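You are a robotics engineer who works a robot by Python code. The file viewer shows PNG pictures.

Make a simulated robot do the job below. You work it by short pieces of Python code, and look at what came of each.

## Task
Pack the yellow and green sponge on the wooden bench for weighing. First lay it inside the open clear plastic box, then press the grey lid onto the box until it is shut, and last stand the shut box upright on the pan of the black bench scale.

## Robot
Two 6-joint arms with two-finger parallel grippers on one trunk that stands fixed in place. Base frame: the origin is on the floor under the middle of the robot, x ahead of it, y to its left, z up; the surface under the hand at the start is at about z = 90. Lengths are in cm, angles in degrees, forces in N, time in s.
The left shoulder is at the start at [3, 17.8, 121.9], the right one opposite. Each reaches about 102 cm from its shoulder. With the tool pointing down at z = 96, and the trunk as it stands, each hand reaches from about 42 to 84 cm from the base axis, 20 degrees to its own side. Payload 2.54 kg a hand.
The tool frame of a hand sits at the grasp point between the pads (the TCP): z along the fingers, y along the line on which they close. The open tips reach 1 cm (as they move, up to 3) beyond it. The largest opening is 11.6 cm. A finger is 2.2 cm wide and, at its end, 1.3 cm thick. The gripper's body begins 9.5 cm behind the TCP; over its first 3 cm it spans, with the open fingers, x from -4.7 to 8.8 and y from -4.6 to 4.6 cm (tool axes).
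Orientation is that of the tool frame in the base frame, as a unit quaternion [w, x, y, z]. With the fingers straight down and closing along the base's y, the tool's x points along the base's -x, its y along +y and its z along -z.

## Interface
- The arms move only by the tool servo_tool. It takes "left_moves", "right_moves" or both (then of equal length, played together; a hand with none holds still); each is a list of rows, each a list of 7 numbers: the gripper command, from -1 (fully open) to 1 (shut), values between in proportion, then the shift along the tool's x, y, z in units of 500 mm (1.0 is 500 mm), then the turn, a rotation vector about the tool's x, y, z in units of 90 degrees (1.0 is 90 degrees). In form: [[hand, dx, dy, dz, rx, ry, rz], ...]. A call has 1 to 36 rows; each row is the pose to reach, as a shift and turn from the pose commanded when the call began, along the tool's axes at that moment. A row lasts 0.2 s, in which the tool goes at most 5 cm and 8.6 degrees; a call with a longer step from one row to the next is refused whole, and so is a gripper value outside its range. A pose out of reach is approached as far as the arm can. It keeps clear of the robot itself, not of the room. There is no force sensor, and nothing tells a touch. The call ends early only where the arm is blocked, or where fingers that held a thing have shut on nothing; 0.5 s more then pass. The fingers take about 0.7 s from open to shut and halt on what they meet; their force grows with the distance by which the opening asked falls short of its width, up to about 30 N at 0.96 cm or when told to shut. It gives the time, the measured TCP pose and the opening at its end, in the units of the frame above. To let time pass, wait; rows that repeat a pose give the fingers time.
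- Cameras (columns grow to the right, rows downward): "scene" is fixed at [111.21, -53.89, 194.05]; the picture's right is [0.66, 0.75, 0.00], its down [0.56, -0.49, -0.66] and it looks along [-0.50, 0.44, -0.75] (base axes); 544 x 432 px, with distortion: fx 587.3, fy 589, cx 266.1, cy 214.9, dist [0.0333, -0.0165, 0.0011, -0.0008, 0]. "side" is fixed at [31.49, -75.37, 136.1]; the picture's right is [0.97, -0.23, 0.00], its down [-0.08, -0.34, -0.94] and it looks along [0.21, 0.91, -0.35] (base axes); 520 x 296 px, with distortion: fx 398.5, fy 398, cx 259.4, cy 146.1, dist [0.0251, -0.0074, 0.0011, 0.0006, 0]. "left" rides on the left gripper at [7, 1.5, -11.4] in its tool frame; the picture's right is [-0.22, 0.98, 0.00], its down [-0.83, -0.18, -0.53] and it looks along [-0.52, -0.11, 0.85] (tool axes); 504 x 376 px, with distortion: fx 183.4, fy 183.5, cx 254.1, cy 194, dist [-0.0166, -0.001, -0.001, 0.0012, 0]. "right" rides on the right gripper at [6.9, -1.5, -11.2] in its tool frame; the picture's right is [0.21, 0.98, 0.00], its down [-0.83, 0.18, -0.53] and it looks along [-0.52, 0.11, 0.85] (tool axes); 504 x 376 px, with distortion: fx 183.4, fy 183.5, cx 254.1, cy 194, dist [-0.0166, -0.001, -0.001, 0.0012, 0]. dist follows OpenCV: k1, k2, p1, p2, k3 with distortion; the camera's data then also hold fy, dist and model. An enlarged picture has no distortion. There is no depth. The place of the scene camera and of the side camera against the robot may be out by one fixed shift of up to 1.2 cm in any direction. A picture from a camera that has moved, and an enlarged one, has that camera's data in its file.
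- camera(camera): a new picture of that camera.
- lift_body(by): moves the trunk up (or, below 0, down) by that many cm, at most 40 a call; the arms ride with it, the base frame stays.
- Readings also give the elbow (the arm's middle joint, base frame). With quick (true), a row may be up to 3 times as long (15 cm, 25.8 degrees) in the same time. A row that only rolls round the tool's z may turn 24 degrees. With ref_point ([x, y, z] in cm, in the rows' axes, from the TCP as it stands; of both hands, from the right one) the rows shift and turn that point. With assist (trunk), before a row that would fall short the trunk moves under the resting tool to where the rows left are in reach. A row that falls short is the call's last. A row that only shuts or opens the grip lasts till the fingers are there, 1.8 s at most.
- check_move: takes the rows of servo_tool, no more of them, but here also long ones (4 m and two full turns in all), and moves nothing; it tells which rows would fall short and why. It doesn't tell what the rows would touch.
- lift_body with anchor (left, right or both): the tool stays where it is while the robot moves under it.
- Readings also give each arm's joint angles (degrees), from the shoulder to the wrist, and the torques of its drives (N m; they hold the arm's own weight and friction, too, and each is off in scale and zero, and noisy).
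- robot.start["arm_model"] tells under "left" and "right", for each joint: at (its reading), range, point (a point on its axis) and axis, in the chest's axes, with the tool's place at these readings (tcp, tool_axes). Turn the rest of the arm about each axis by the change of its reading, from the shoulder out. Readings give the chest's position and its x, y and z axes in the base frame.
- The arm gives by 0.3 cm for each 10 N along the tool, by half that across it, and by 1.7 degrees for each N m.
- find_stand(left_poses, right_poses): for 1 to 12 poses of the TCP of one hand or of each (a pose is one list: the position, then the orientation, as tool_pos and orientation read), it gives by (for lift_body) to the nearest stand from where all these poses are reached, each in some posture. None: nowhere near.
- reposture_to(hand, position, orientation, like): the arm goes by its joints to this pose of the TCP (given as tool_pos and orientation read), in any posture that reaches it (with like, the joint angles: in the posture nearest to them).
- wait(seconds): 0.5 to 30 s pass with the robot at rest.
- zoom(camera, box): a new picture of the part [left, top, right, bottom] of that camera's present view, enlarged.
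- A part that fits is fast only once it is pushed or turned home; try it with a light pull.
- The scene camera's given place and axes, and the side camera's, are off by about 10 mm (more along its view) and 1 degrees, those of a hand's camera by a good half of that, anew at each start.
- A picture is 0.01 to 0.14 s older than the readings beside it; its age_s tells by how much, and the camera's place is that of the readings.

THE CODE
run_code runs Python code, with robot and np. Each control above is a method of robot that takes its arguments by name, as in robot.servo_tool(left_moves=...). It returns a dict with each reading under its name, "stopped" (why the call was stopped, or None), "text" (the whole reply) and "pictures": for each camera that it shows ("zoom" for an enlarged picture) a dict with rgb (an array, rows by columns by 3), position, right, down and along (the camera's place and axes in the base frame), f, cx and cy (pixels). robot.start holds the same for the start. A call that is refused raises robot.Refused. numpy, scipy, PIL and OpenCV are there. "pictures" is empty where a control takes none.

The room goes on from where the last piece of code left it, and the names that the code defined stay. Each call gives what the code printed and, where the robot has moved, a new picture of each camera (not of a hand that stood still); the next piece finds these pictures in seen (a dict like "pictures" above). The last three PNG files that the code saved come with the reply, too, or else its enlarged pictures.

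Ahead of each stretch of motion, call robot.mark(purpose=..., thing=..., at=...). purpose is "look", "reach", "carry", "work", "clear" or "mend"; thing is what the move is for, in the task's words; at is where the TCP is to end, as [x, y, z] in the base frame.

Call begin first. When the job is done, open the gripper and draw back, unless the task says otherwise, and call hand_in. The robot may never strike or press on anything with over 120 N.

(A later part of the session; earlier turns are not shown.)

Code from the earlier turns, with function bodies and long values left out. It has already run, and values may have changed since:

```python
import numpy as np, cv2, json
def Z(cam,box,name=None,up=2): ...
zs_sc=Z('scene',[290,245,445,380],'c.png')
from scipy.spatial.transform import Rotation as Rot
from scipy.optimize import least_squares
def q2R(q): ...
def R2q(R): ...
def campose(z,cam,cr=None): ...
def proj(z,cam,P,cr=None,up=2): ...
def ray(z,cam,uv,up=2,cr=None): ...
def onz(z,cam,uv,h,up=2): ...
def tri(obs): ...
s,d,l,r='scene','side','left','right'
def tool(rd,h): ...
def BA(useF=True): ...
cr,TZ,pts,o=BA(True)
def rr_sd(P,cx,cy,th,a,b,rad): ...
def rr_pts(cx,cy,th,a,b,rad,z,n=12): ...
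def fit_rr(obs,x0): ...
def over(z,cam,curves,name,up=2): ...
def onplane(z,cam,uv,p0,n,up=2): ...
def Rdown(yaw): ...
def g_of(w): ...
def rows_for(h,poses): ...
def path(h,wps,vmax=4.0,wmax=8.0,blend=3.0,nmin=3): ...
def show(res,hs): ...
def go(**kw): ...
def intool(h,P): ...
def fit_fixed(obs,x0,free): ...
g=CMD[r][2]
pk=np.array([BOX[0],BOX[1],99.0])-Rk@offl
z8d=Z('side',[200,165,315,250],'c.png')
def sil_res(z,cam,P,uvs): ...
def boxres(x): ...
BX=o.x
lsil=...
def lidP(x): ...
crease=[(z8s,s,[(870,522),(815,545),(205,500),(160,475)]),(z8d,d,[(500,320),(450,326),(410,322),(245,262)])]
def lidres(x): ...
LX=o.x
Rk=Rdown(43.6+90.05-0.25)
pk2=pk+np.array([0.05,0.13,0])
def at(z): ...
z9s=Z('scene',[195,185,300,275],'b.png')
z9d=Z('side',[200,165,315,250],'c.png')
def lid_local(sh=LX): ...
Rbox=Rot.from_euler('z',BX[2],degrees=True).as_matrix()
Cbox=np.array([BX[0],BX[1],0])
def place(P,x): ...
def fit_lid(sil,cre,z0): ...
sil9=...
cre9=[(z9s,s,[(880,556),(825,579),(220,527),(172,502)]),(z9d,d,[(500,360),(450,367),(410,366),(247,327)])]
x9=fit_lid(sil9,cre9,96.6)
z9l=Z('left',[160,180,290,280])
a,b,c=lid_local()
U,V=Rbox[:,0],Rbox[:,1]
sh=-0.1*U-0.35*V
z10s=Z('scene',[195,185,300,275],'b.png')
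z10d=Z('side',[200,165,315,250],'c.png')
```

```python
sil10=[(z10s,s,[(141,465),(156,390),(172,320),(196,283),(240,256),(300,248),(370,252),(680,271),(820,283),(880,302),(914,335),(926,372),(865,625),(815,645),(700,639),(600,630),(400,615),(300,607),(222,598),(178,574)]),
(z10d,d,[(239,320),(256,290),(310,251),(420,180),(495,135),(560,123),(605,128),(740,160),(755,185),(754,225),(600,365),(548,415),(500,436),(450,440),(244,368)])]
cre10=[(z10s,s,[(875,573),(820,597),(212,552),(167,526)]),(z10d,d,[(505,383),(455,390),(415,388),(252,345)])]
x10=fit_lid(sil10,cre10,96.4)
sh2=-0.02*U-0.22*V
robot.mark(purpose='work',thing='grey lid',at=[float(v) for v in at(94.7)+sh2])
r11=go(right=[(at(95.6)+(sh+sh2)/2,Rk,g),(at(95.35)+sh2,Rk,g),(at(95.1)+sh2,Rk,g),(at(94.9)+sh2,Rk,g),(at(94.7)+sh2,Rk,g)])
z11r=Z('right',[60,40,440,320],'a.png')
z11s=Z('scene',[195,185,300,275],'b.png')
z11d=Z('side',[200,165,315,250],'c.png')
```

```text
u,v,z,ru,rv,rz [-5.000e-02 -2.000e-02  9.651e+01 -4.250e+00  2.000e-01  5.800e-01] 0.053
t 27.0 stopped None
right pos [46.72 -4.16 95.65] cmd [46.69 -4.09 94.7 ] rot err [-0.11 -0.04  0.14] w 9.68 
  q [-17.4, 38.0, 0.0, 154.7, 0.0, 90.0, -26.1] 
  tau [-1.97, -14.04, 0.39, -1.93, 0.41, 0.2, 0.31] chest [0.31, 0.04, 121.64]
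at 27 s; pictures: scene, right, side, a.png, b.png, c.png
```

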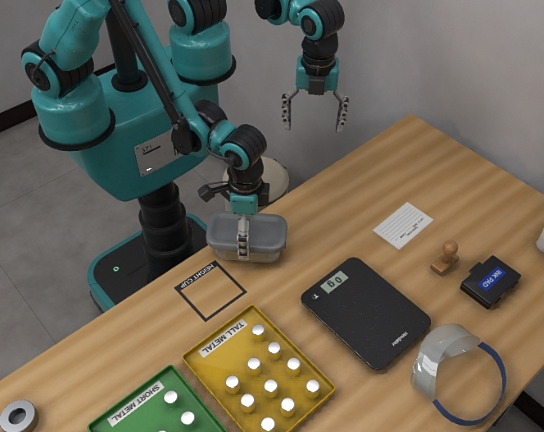

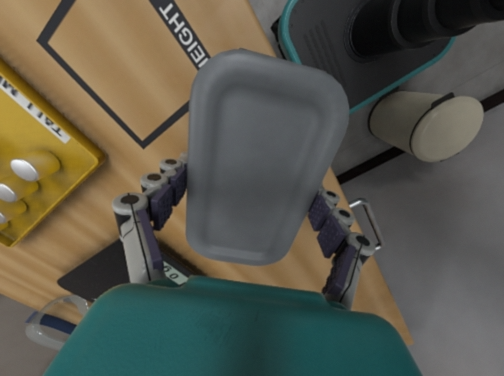

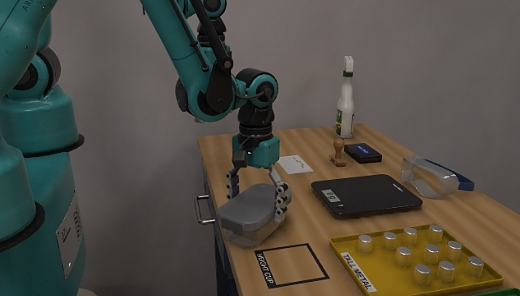

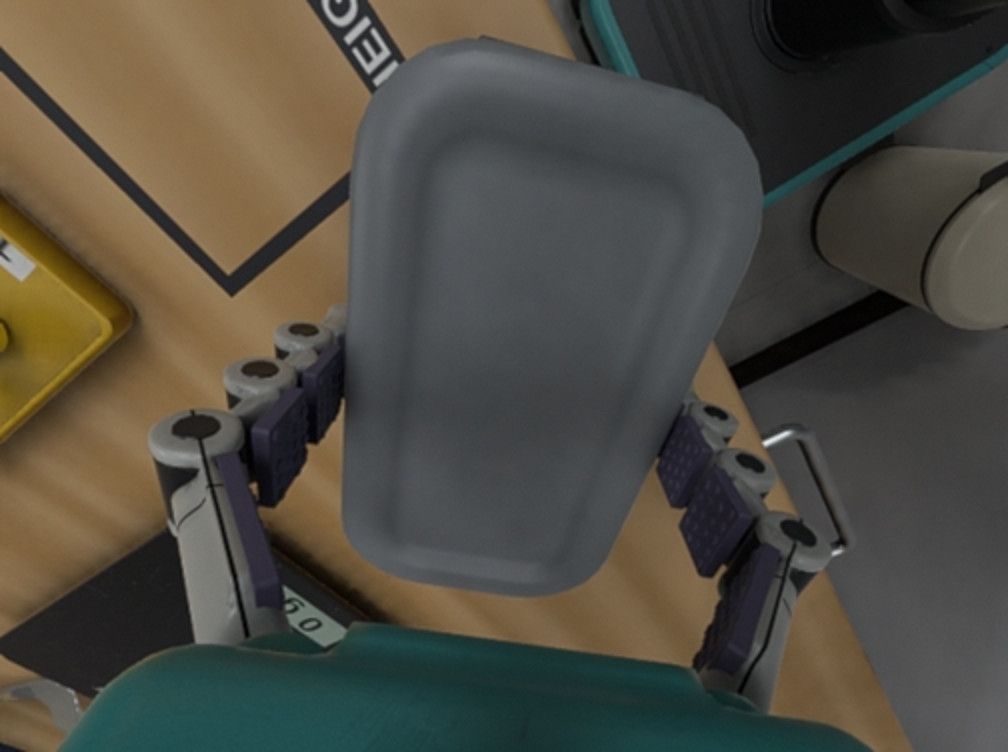

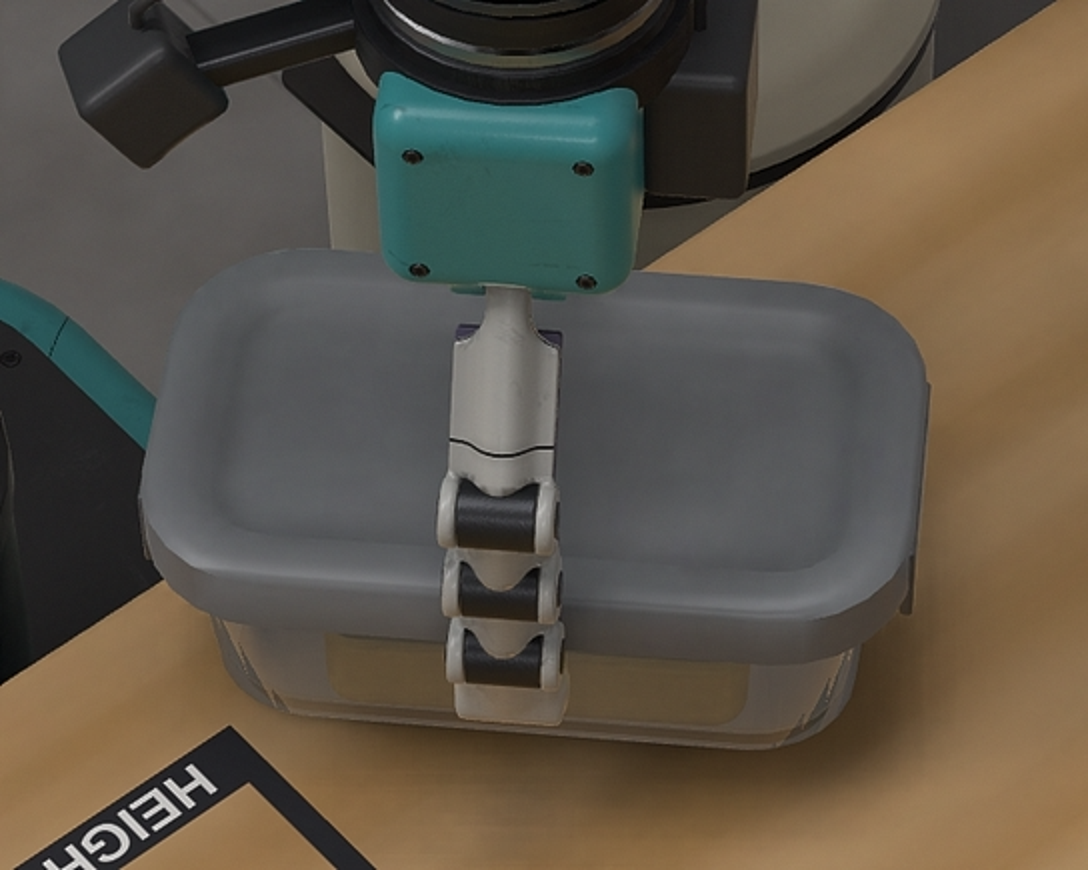

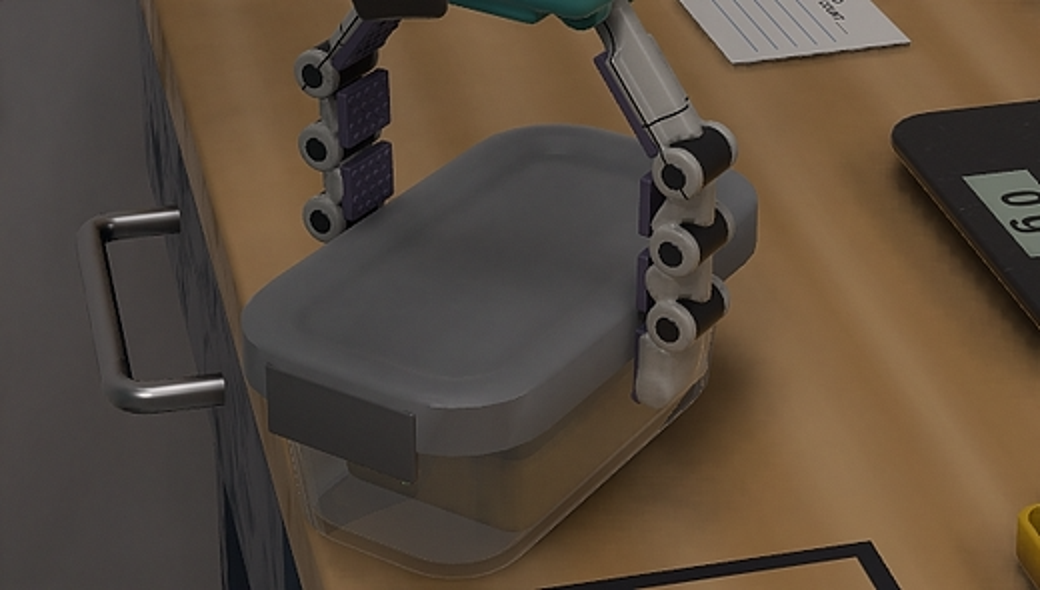

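```python
sil11=[(z11s,s,[(142,480),(156,400),(173,322),(197,284),(240,257),(300,248),(370,252),(680,272),(820,284),(880,304),(914,338),(926,378),(866,643),(815,663),(700,658),(600,650),(400,636),(300,628),(222,618),(180,595)]),
(z11d,d,[(242,322),(258,291),(310,253),(420,181),(495,136),(560,124),(605,130),(742,173),(757,200),(756,240),(600,382),(550,428),(505,451),(455,455),(246,370)])]
cre11=[(z11s,s,[(877,592),(820,618),(214,572),(168,547)]),(z11d,d,[(508,402),(458,408),(418,404),(254,348)])]
x11=fit_lid(sil11,cre11,96.2)
z11l=Z('left',[160,180,290,280],'a.png')
zz=Z('side',[210,200,280,250],'b.png')
print(tri([(z11s,s,(558,662)),(z11d,d,(722,298))]))
for zz_,uv in((z8d,(665,222)),(z9d,(661,293)),(z10d,(667,311)),(z11d,(668,328))):
    print(onplane(zz_,d,uv,Cbox-1.3*U,U).round(2))
```

```text
u,v,z,ru,rv,rz [-5.000e-02 -1.600e-01  9.628e+01 -3.900e-01  1.900e-01  4.200e-01] 0.044
[51.92818751 -7.97023067 96.16503899]
[49.86 -9.4  99.52]
[49.79 -9.32 97.29]
[49.93 -9.46 96.78]
[49.95 -9.49 96.25]
at 27 s; pictures: a.png, b.png
```

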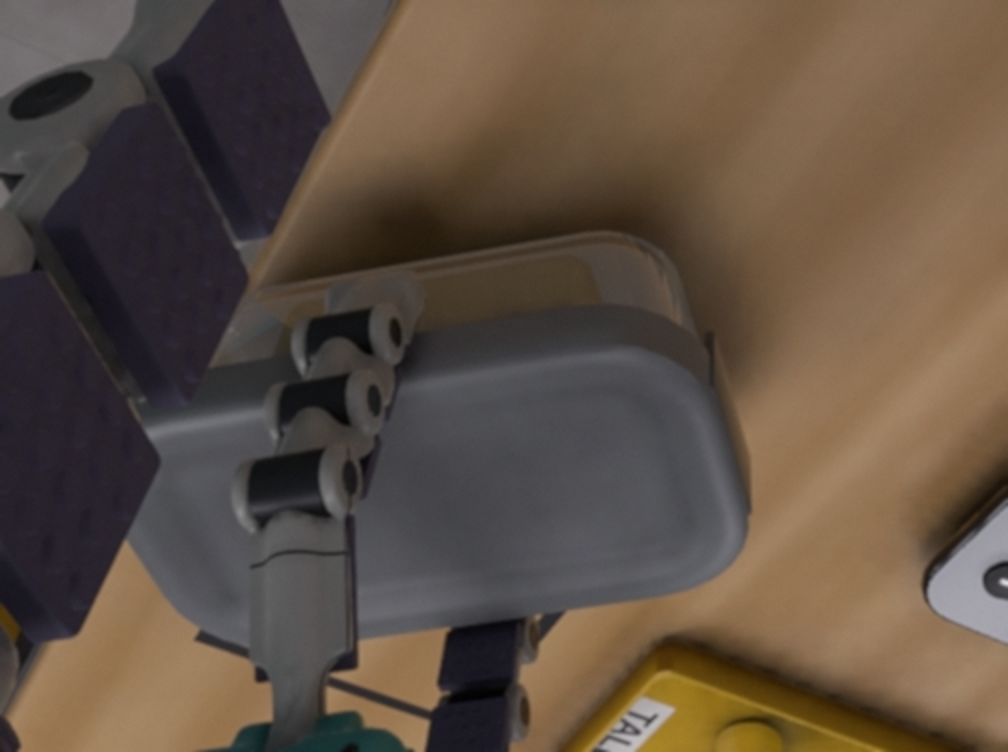

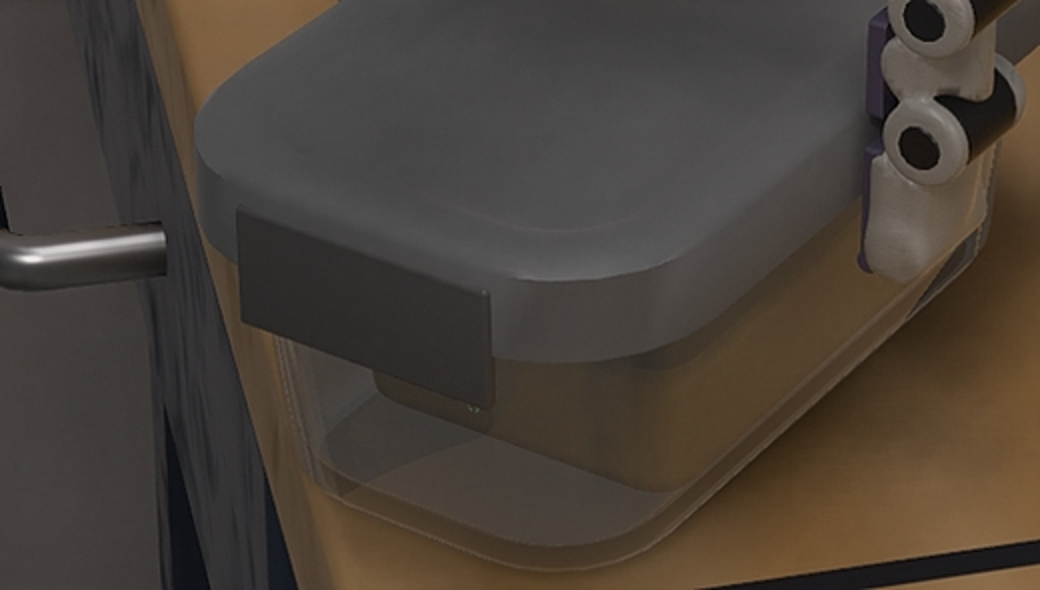

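```python
sh3=-0.05*U-0.3*V
robot.mark(purpose='work',thing='grey lid',at=[float(v) for v in at(94.1)+sh3])
r12=go(right=[(at(z)+sh3,Rk,g) for z in (94.5,94.3,94.1)])
z12r=Z('right',[60,40,440,320],'a.png')
z12s=Z('scene',[195,185,300,275],'b.png')
z12d=Z('side',[200,165,315,250])
zz2=Z('side',[210,200,280,250],'c.png')
```

```text
t 28.3 stopped None
right pos [46.7  -4.04 94.63] cmd [46.72 -4.17 94.1 ] rot err [0.06 0.15 0.29] w 9.78 
  q [-17.3, 39.4, 0.0, 156.2, 0.1, 90.1, -26.3] 
  tau [0.23, -16.56, 0.34, -3.74, -0.49, 0.11, 0.27] chest [0.36, 0.09, 121.61]
at 28 s; pictures: scene, right, side, a.png, b.png, c.png
```

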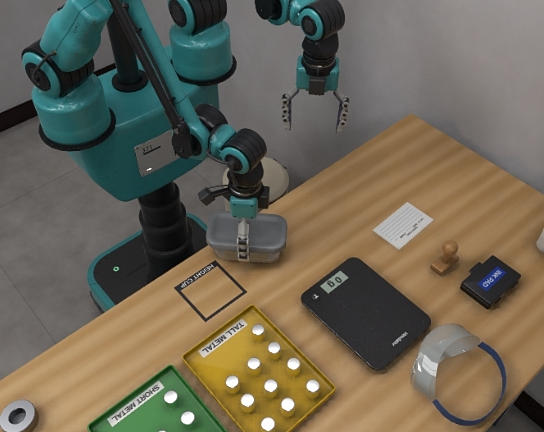

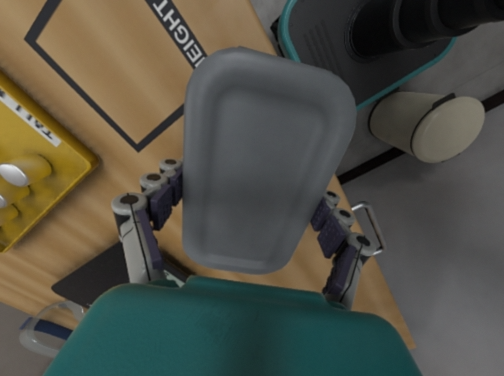

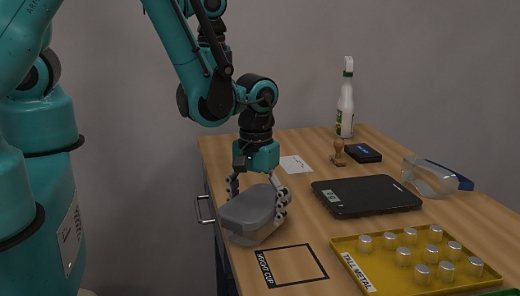

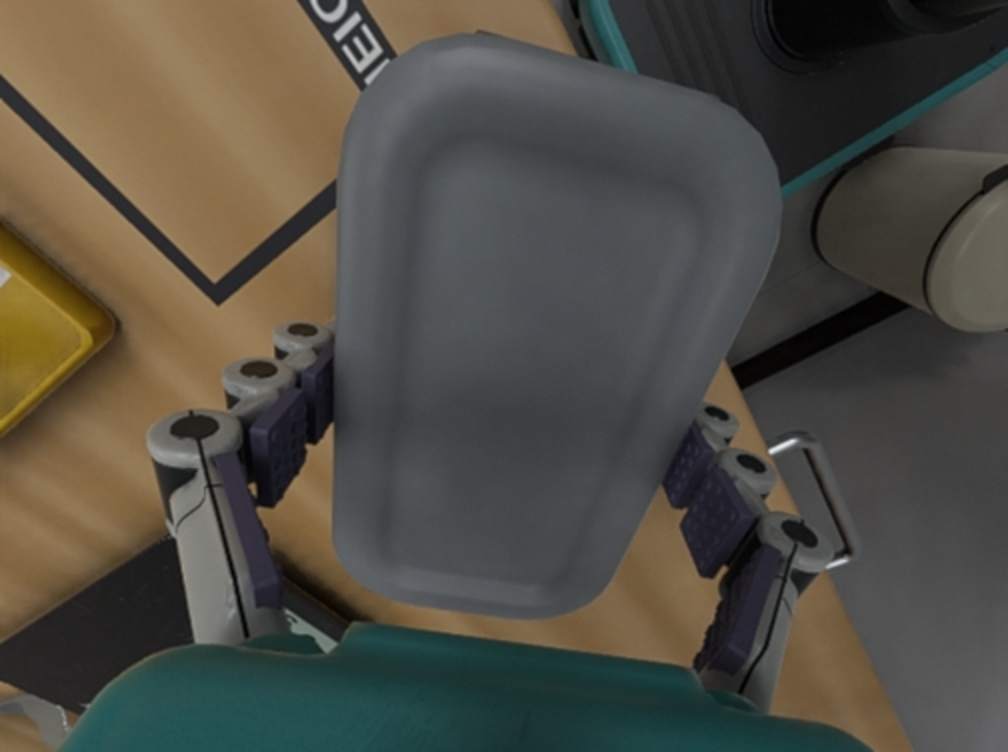

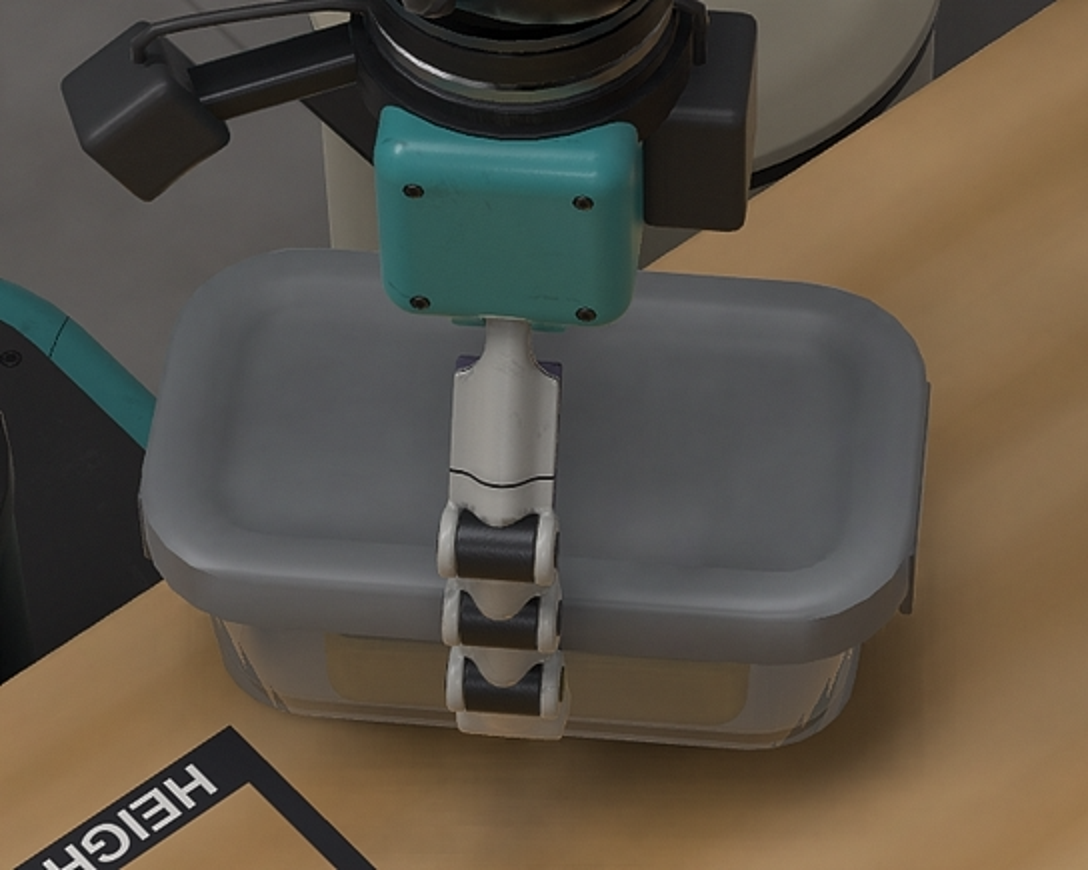

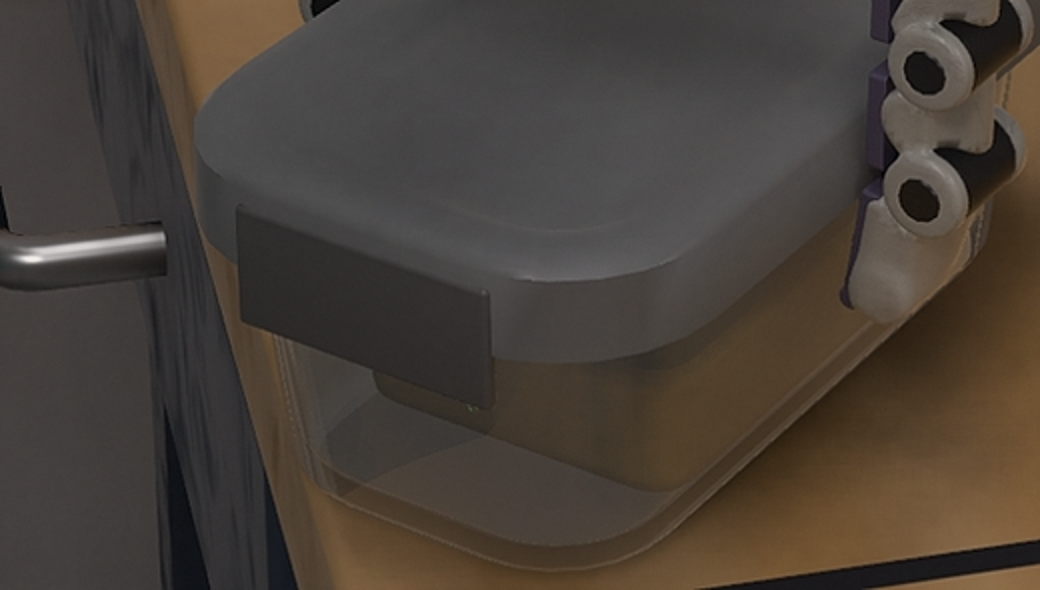

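```python
robot.mark(purpose='work',thing='grey lid',at=[float(v) for v in at(95.9)+sh3])
r13=go(right=[(at(z)+sh3,Rk,g) for z in (94.5,94.95,95.45,95.9)])
z13r=Z('right',[60,40,440,320])
z13l=Z('left',[160,180,290,280],'a.png')
z13s=Z('scene',[195,185,300,275],'b.png')
z13d=Z('side',[200,165,315,250])
zz3=Z('side',[210,200,280,250],'c.png')
```

```text
t 29.7 stopped None
right pos [46.74 -4.1  96.02] cmd [46.72 -4.17 95.9 ] rot err [-0.04  0.11  0.29] w 9.66 
  q [-17.4, 37.0, 0.0, 154.0, 0.0, 90.0, -26.2] 
  tau [-0.6, -19.93, 0.38, -5.8, -0.32, 0.01, 0.3] chest [0.33, 0.01, 121.75]
at 30 s; pictures: scene, right, side, a.png, b.png, c.png
```

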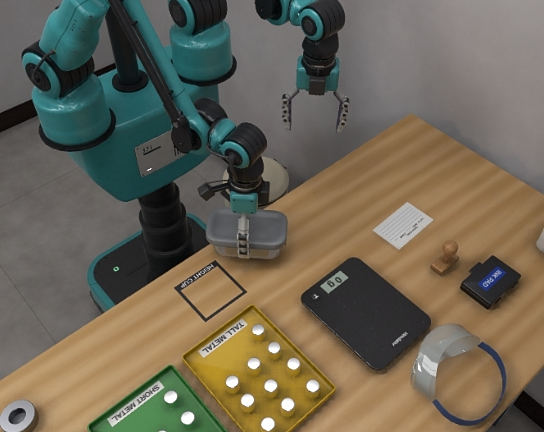

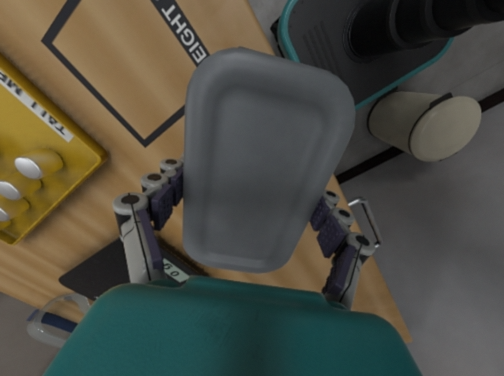

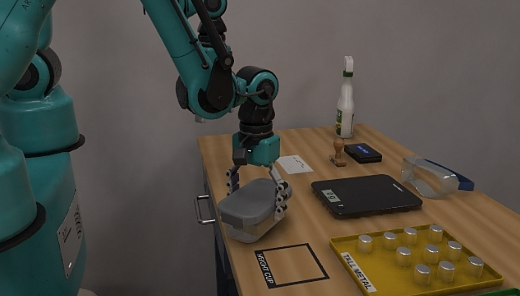

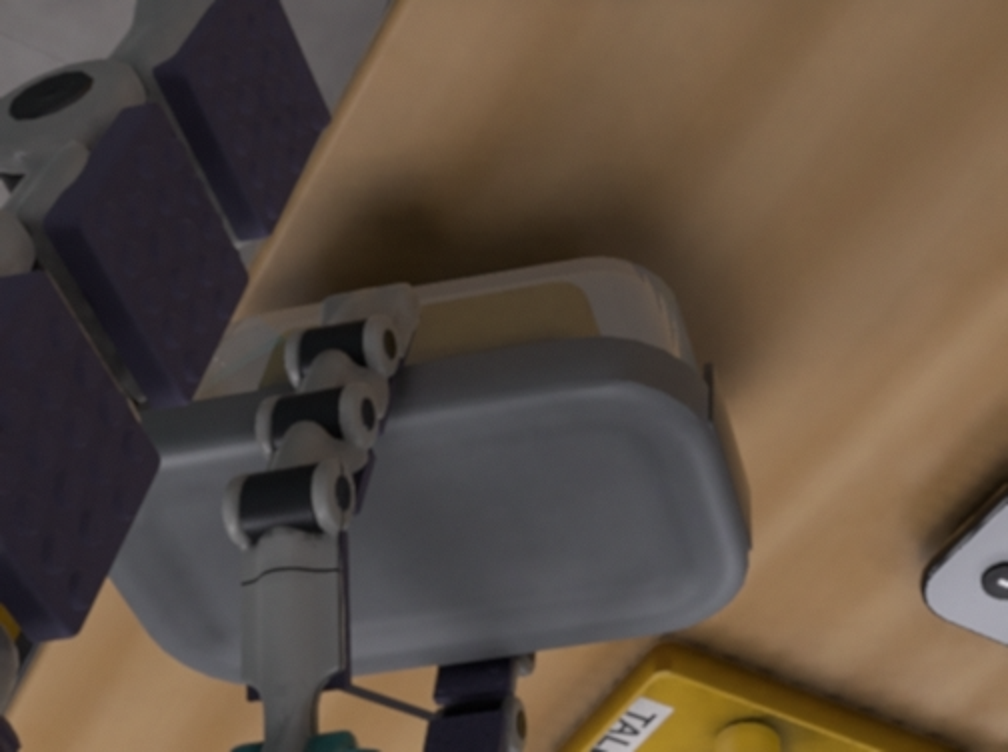

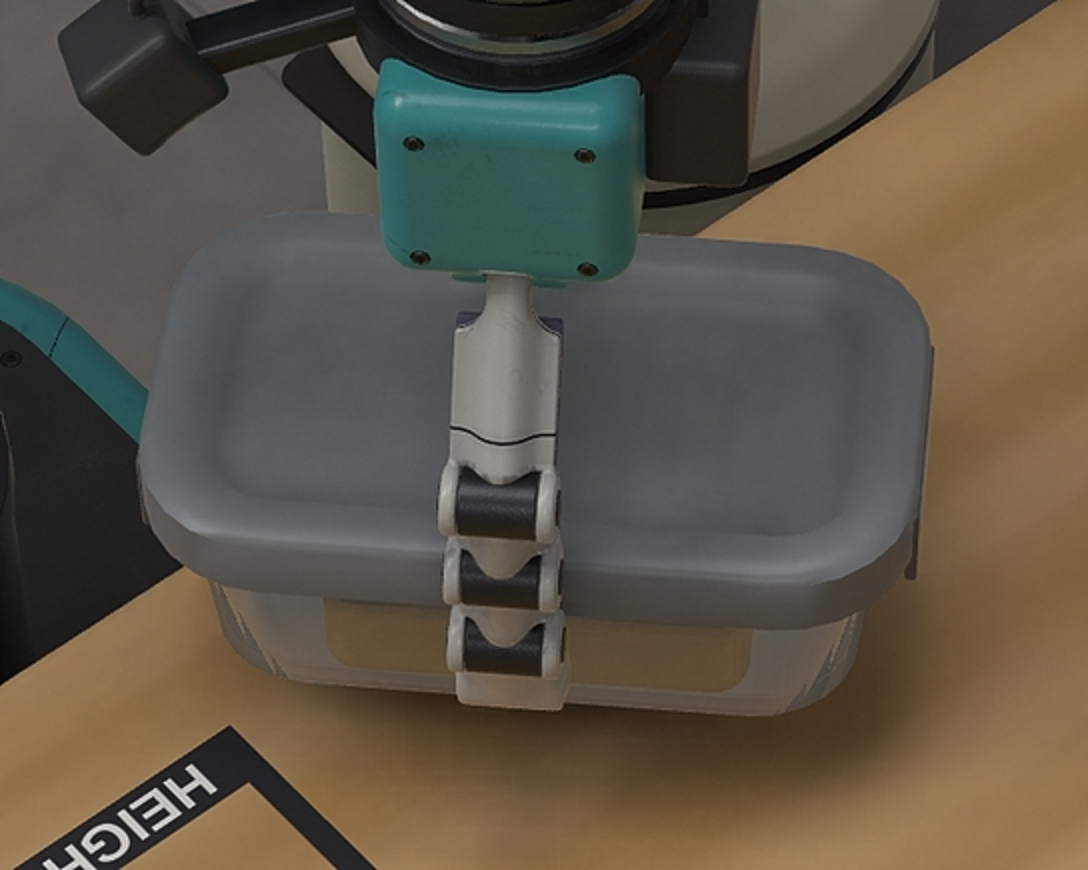

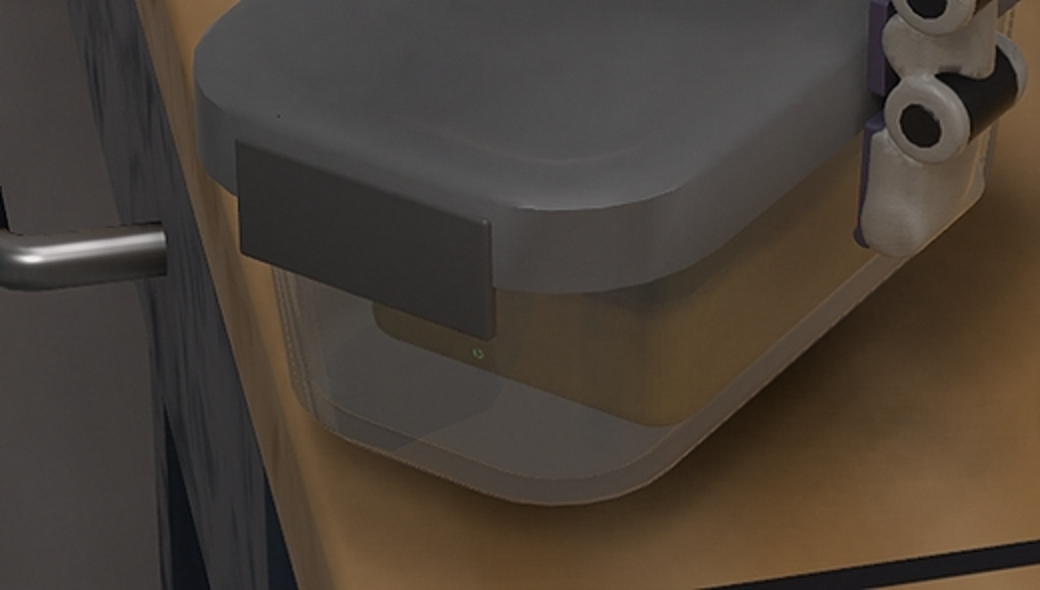

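```python
p0=Cbox-8.55*U
lift=onplane(zz3,d,(487,220),p0,U)-onplane(zz2,d,(486,292),p0,U); print('lid lift',lift)
p0=Cbox-6.4*U
print('box lift',onplane(zz3,d,(555,506),p0,U)-onplane(zz2,d,(555,571),p0,U))
for uv in [(1088,505),(960,545),(870,640),(825,830)]:
    print([onz(zs_sc,s,uv,h).round(1) for h in (TZ,95)])
Rs_=Rdown(90.1); psn=np.array([76.3,2.92,96.3])
ps=path(r,[(at(100.5)+sh3+[2,0.5,0],Rdown(130),g),(psn+[-1,0,4.2],Rs_,g),(psn+[0,0,1.0],Rs_,g)],vmax=3.0,wmax=6,blend=3.0)
print(len(ps)); print(np.array([p[0] for p in ps]).round(1))
print(robot.check_move(right_moves=rows_for(r,ps))['text'])
```

```text
lid lift [ 0.03818268 -0.04051817  1.30265117]
box lift [ 0.01878155 -0.01993035  1.26597936]
[array([87.8, 14.5, 89.7]), array([88.9, 11. , 95. ])]
[array([86.1, 10.4, 89.7]), array([87.3,  7.2, 95. ])]
[array([86.4,  5.8, 89.7]), array([87.6,  2.8, 95. ])]
[array([89.5,  0. , 89.7]), array([90.5, -2.7, 95. ])]
14
[[ 4.710e+01 -4.100e+00  9.680e+01]
 [ 4.800e+01 -3.900e+00  9.850e+01]
 [ 4.990e+01 -3.400e+00  1.001e+02]
 [ 5.250e+01 -2.700e+00  1.005e+02]
 [ 5.540e+01 -2.000e+00  1.005e+02]
 [ 5.830e+01 -1.300e+00  1.005e+02]
 [ 6.120e+01 -6.000e-01  1.005e+02]
 [ 6.410e+01  1.000e-01  1.005e+02]
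 [ 6.700e+01  9.000e-01  1.005e+02]
 [ 6.990e+01  1.600e+00  1.005e+02]
 [ 7.270e+01  2.300e+00  1.005e+02]
 [ 7.500e+01  2.800e+00  9.960e+01]
 [ 7.600e+01  2.900e+00  9.820e+01]
 [ 7.630e+01  2.900e+00  9.730e+01]]
every row is in reach
at 30 s; pictures: scene, side
```

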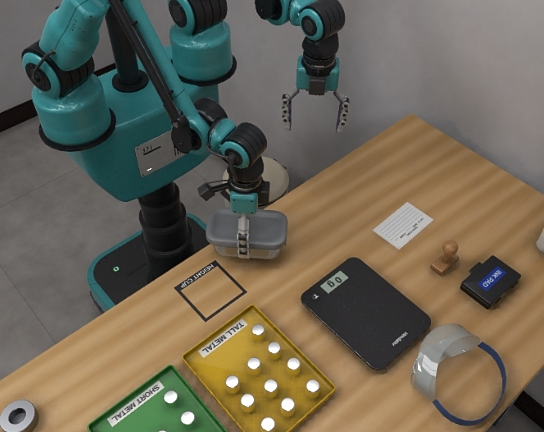

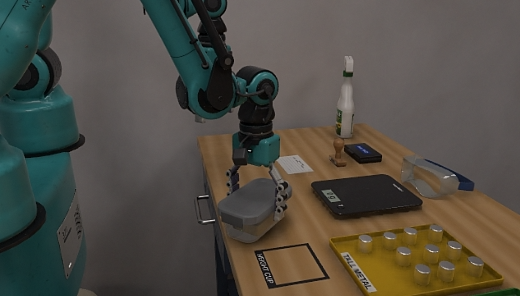

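```python
robot.mark(purpose='carry',thing='shut box',at=[float(v) for v in psn])
ps+=[(psn+[0,0,dz],Rs_,g) for dz in (0.55,0.22,0.0)]
r14=go(right=ps)
z14r=Z('right',[60,0,440,320],'a.png')
z14s=Z('scene',[290,245,445,380],'b.png')
z14d=Z('side',[300,140,440,225],'c.png')
```

```text
t 33.3 stopped None
right pos [76.3   3.03 96.55] cmd [76.3   2.92 96.3 ] rot err [-0.11  0.11 -0.1 ] w 9.66 
  q [-15.9, 76.7, 0.0, 105.1, -0.1, 90.0, 15.9] 
  tau [-0.1, -32.3, 0.41, -10.45, -0.13, -0.01, 0.25] chest [0.36, 0.18, 121.71]
at 33 s; pictures: scene, right, side, a.png, b.png, c.png
```

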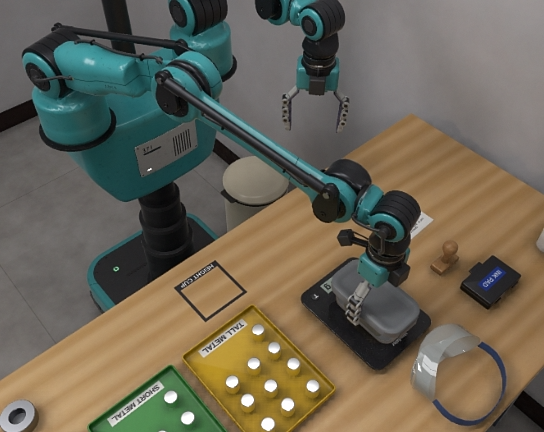

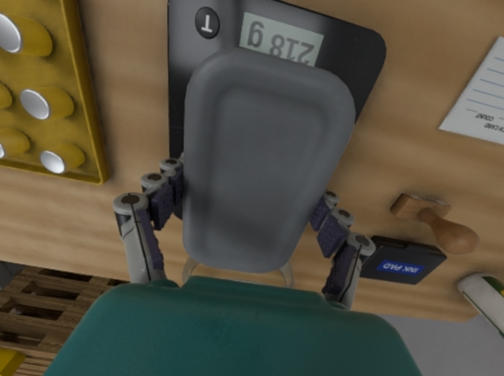

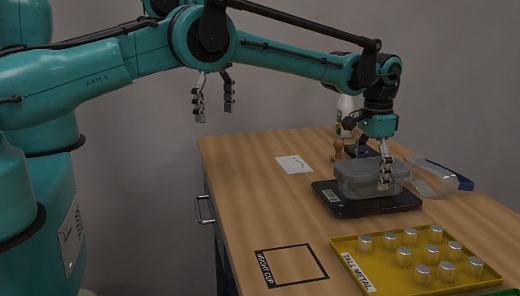

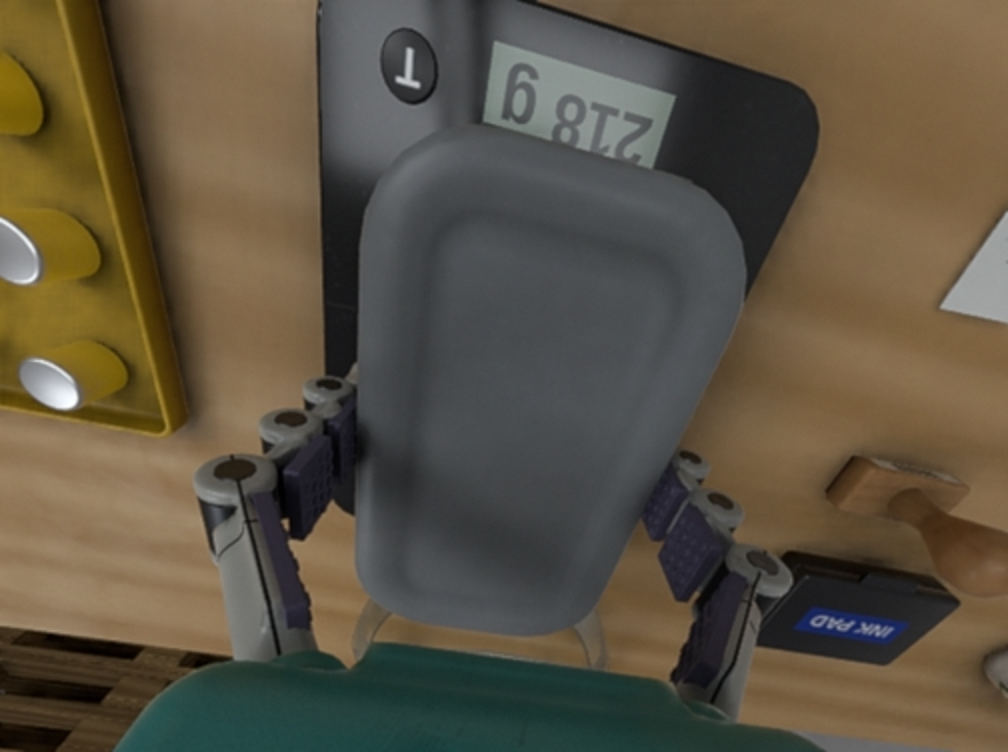

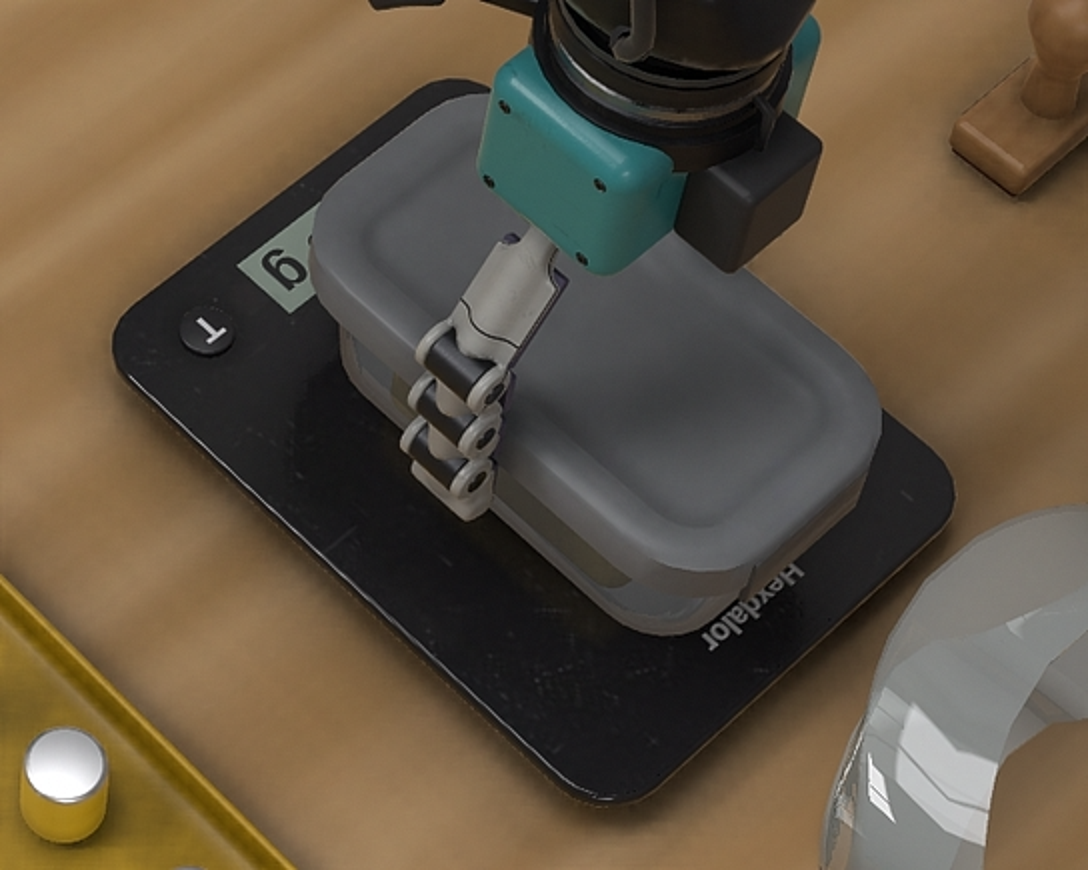

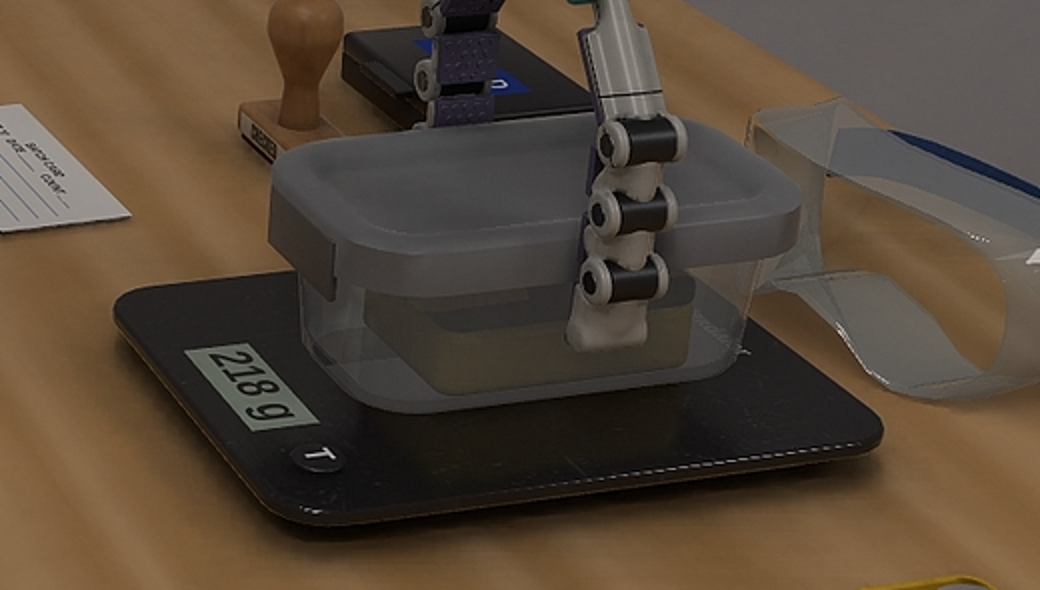

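```python
robot.mark(purpose='clear',thing='shut box',at=[64,-8,113])
r15=go(right=[(psn,Rs_,-1.0)])
if r15['right_grip_width']>11.2:
    r16=go(right=path(r,[(psn+[0,0,9.5],Rs_,-1),([64,-8,113],Rs_,-1)],vmax=3.5,blend=3.0))
z16r=Z('right',[200,100,400,280],'a.png')
z16s=Z('scene',[290,245,445,380],'b.png')
z16d=Z('side',[300,140,440,225],'c.png')
```

```text
t 34.3 stopped None
right pos [76.38  3.06 96.37] cmd [76.3   2.92 96.3 ] rot err [-0.11  0.23 -0.1 ] w 11.58 
  q [-15.9, 77.1, 0.0, 105.1, -0.1, 90.0, 15.8] 
  tau [0.49, -32.99, 0.36, -11.6, -0.29, 0.08, 0.22] chest [0.38, 0.19, 121.7]
t 36.9 stopped None
right pos [ 64.08  -8.16 113.11] cmd [ 64.  -8. 113.] rot err [-0.    0.11 -0.1 ] w 11.58 
  q [-9.1, 36.8, 0.0, 112.0, 0.0, 89.9, 9.0] 
  tau [0.17, -24.51, 0.32, -11.11, -0.37, 0.15, 0.24] chest [0.31, 0.14, 121.7]
at 37 s; pictures: scene, right, side, a.png, b.png, c.png
```

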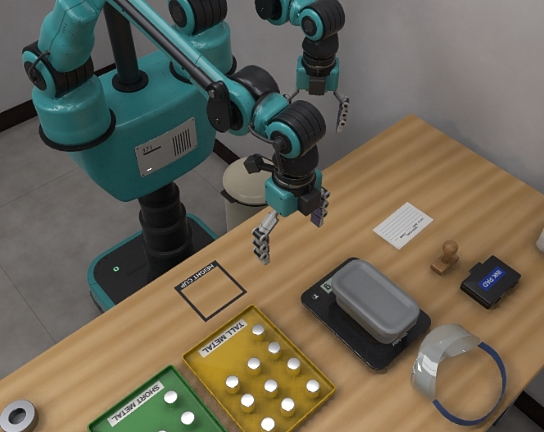

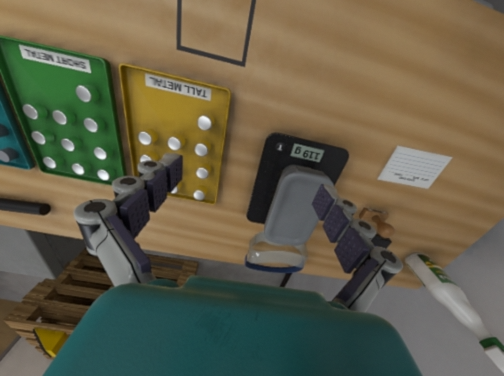

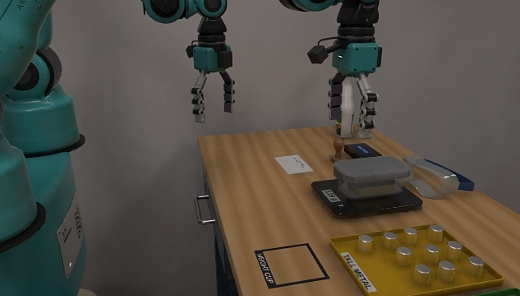

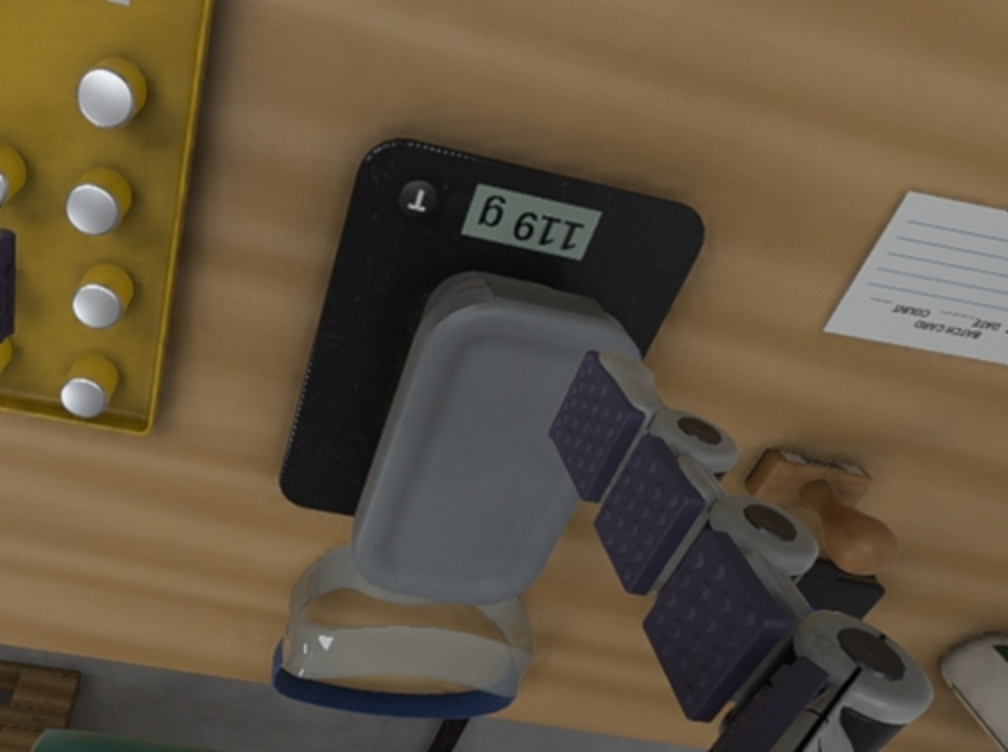

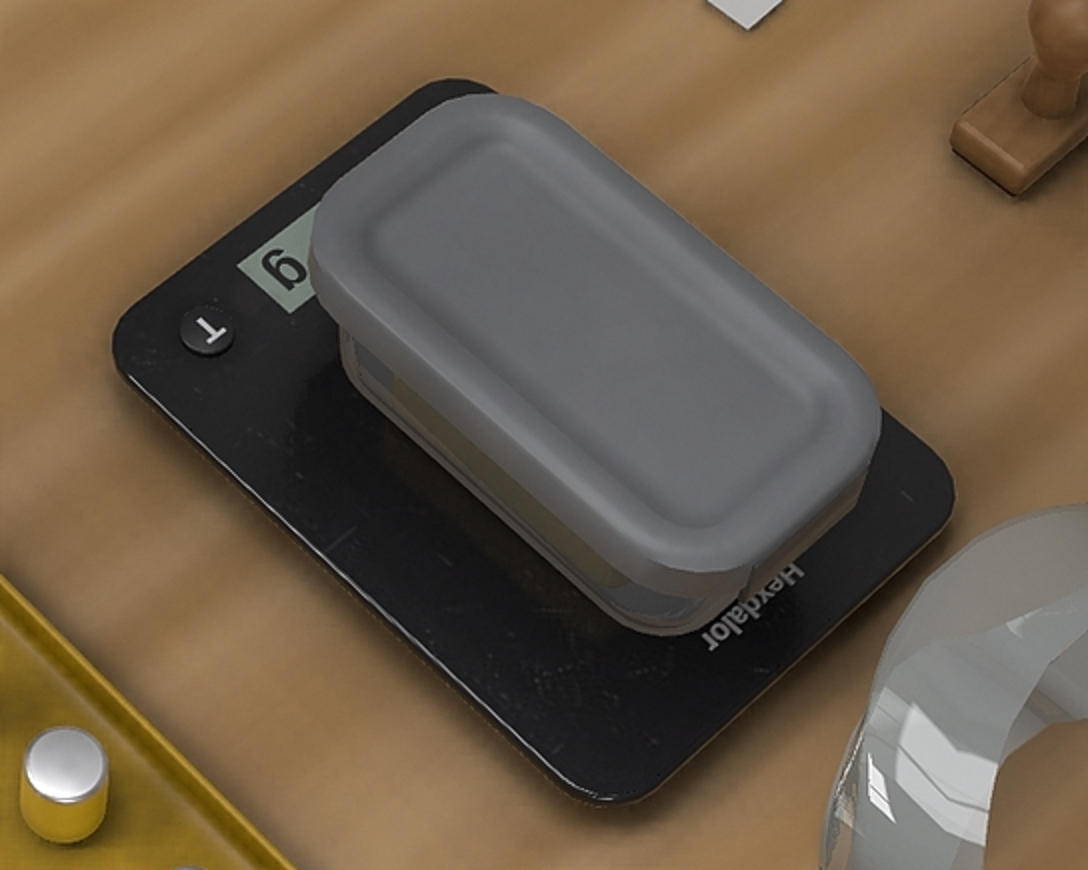

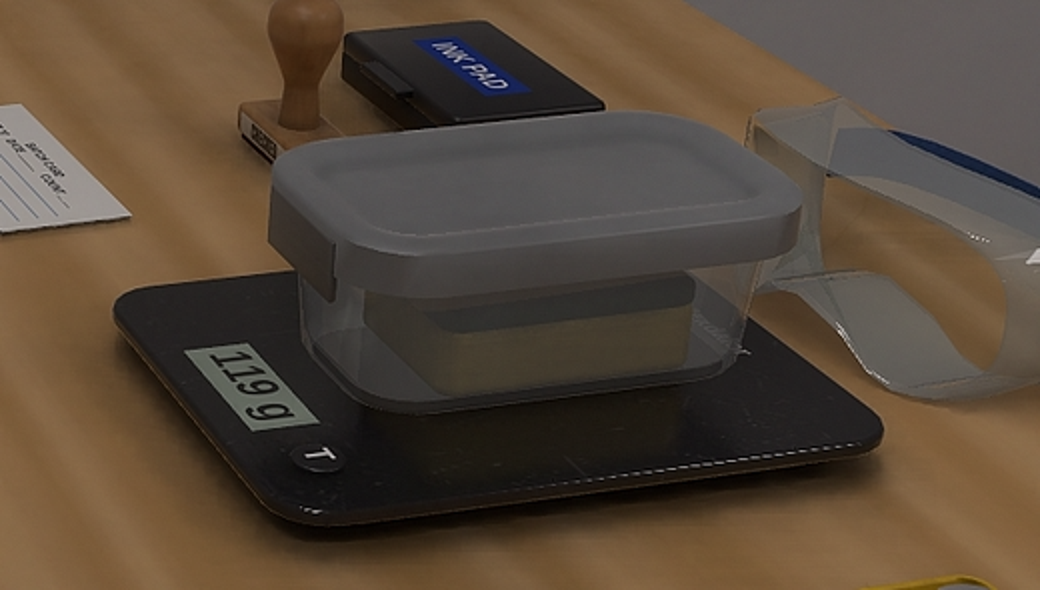

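Request:
hand_in()

```text
Handed in.
```

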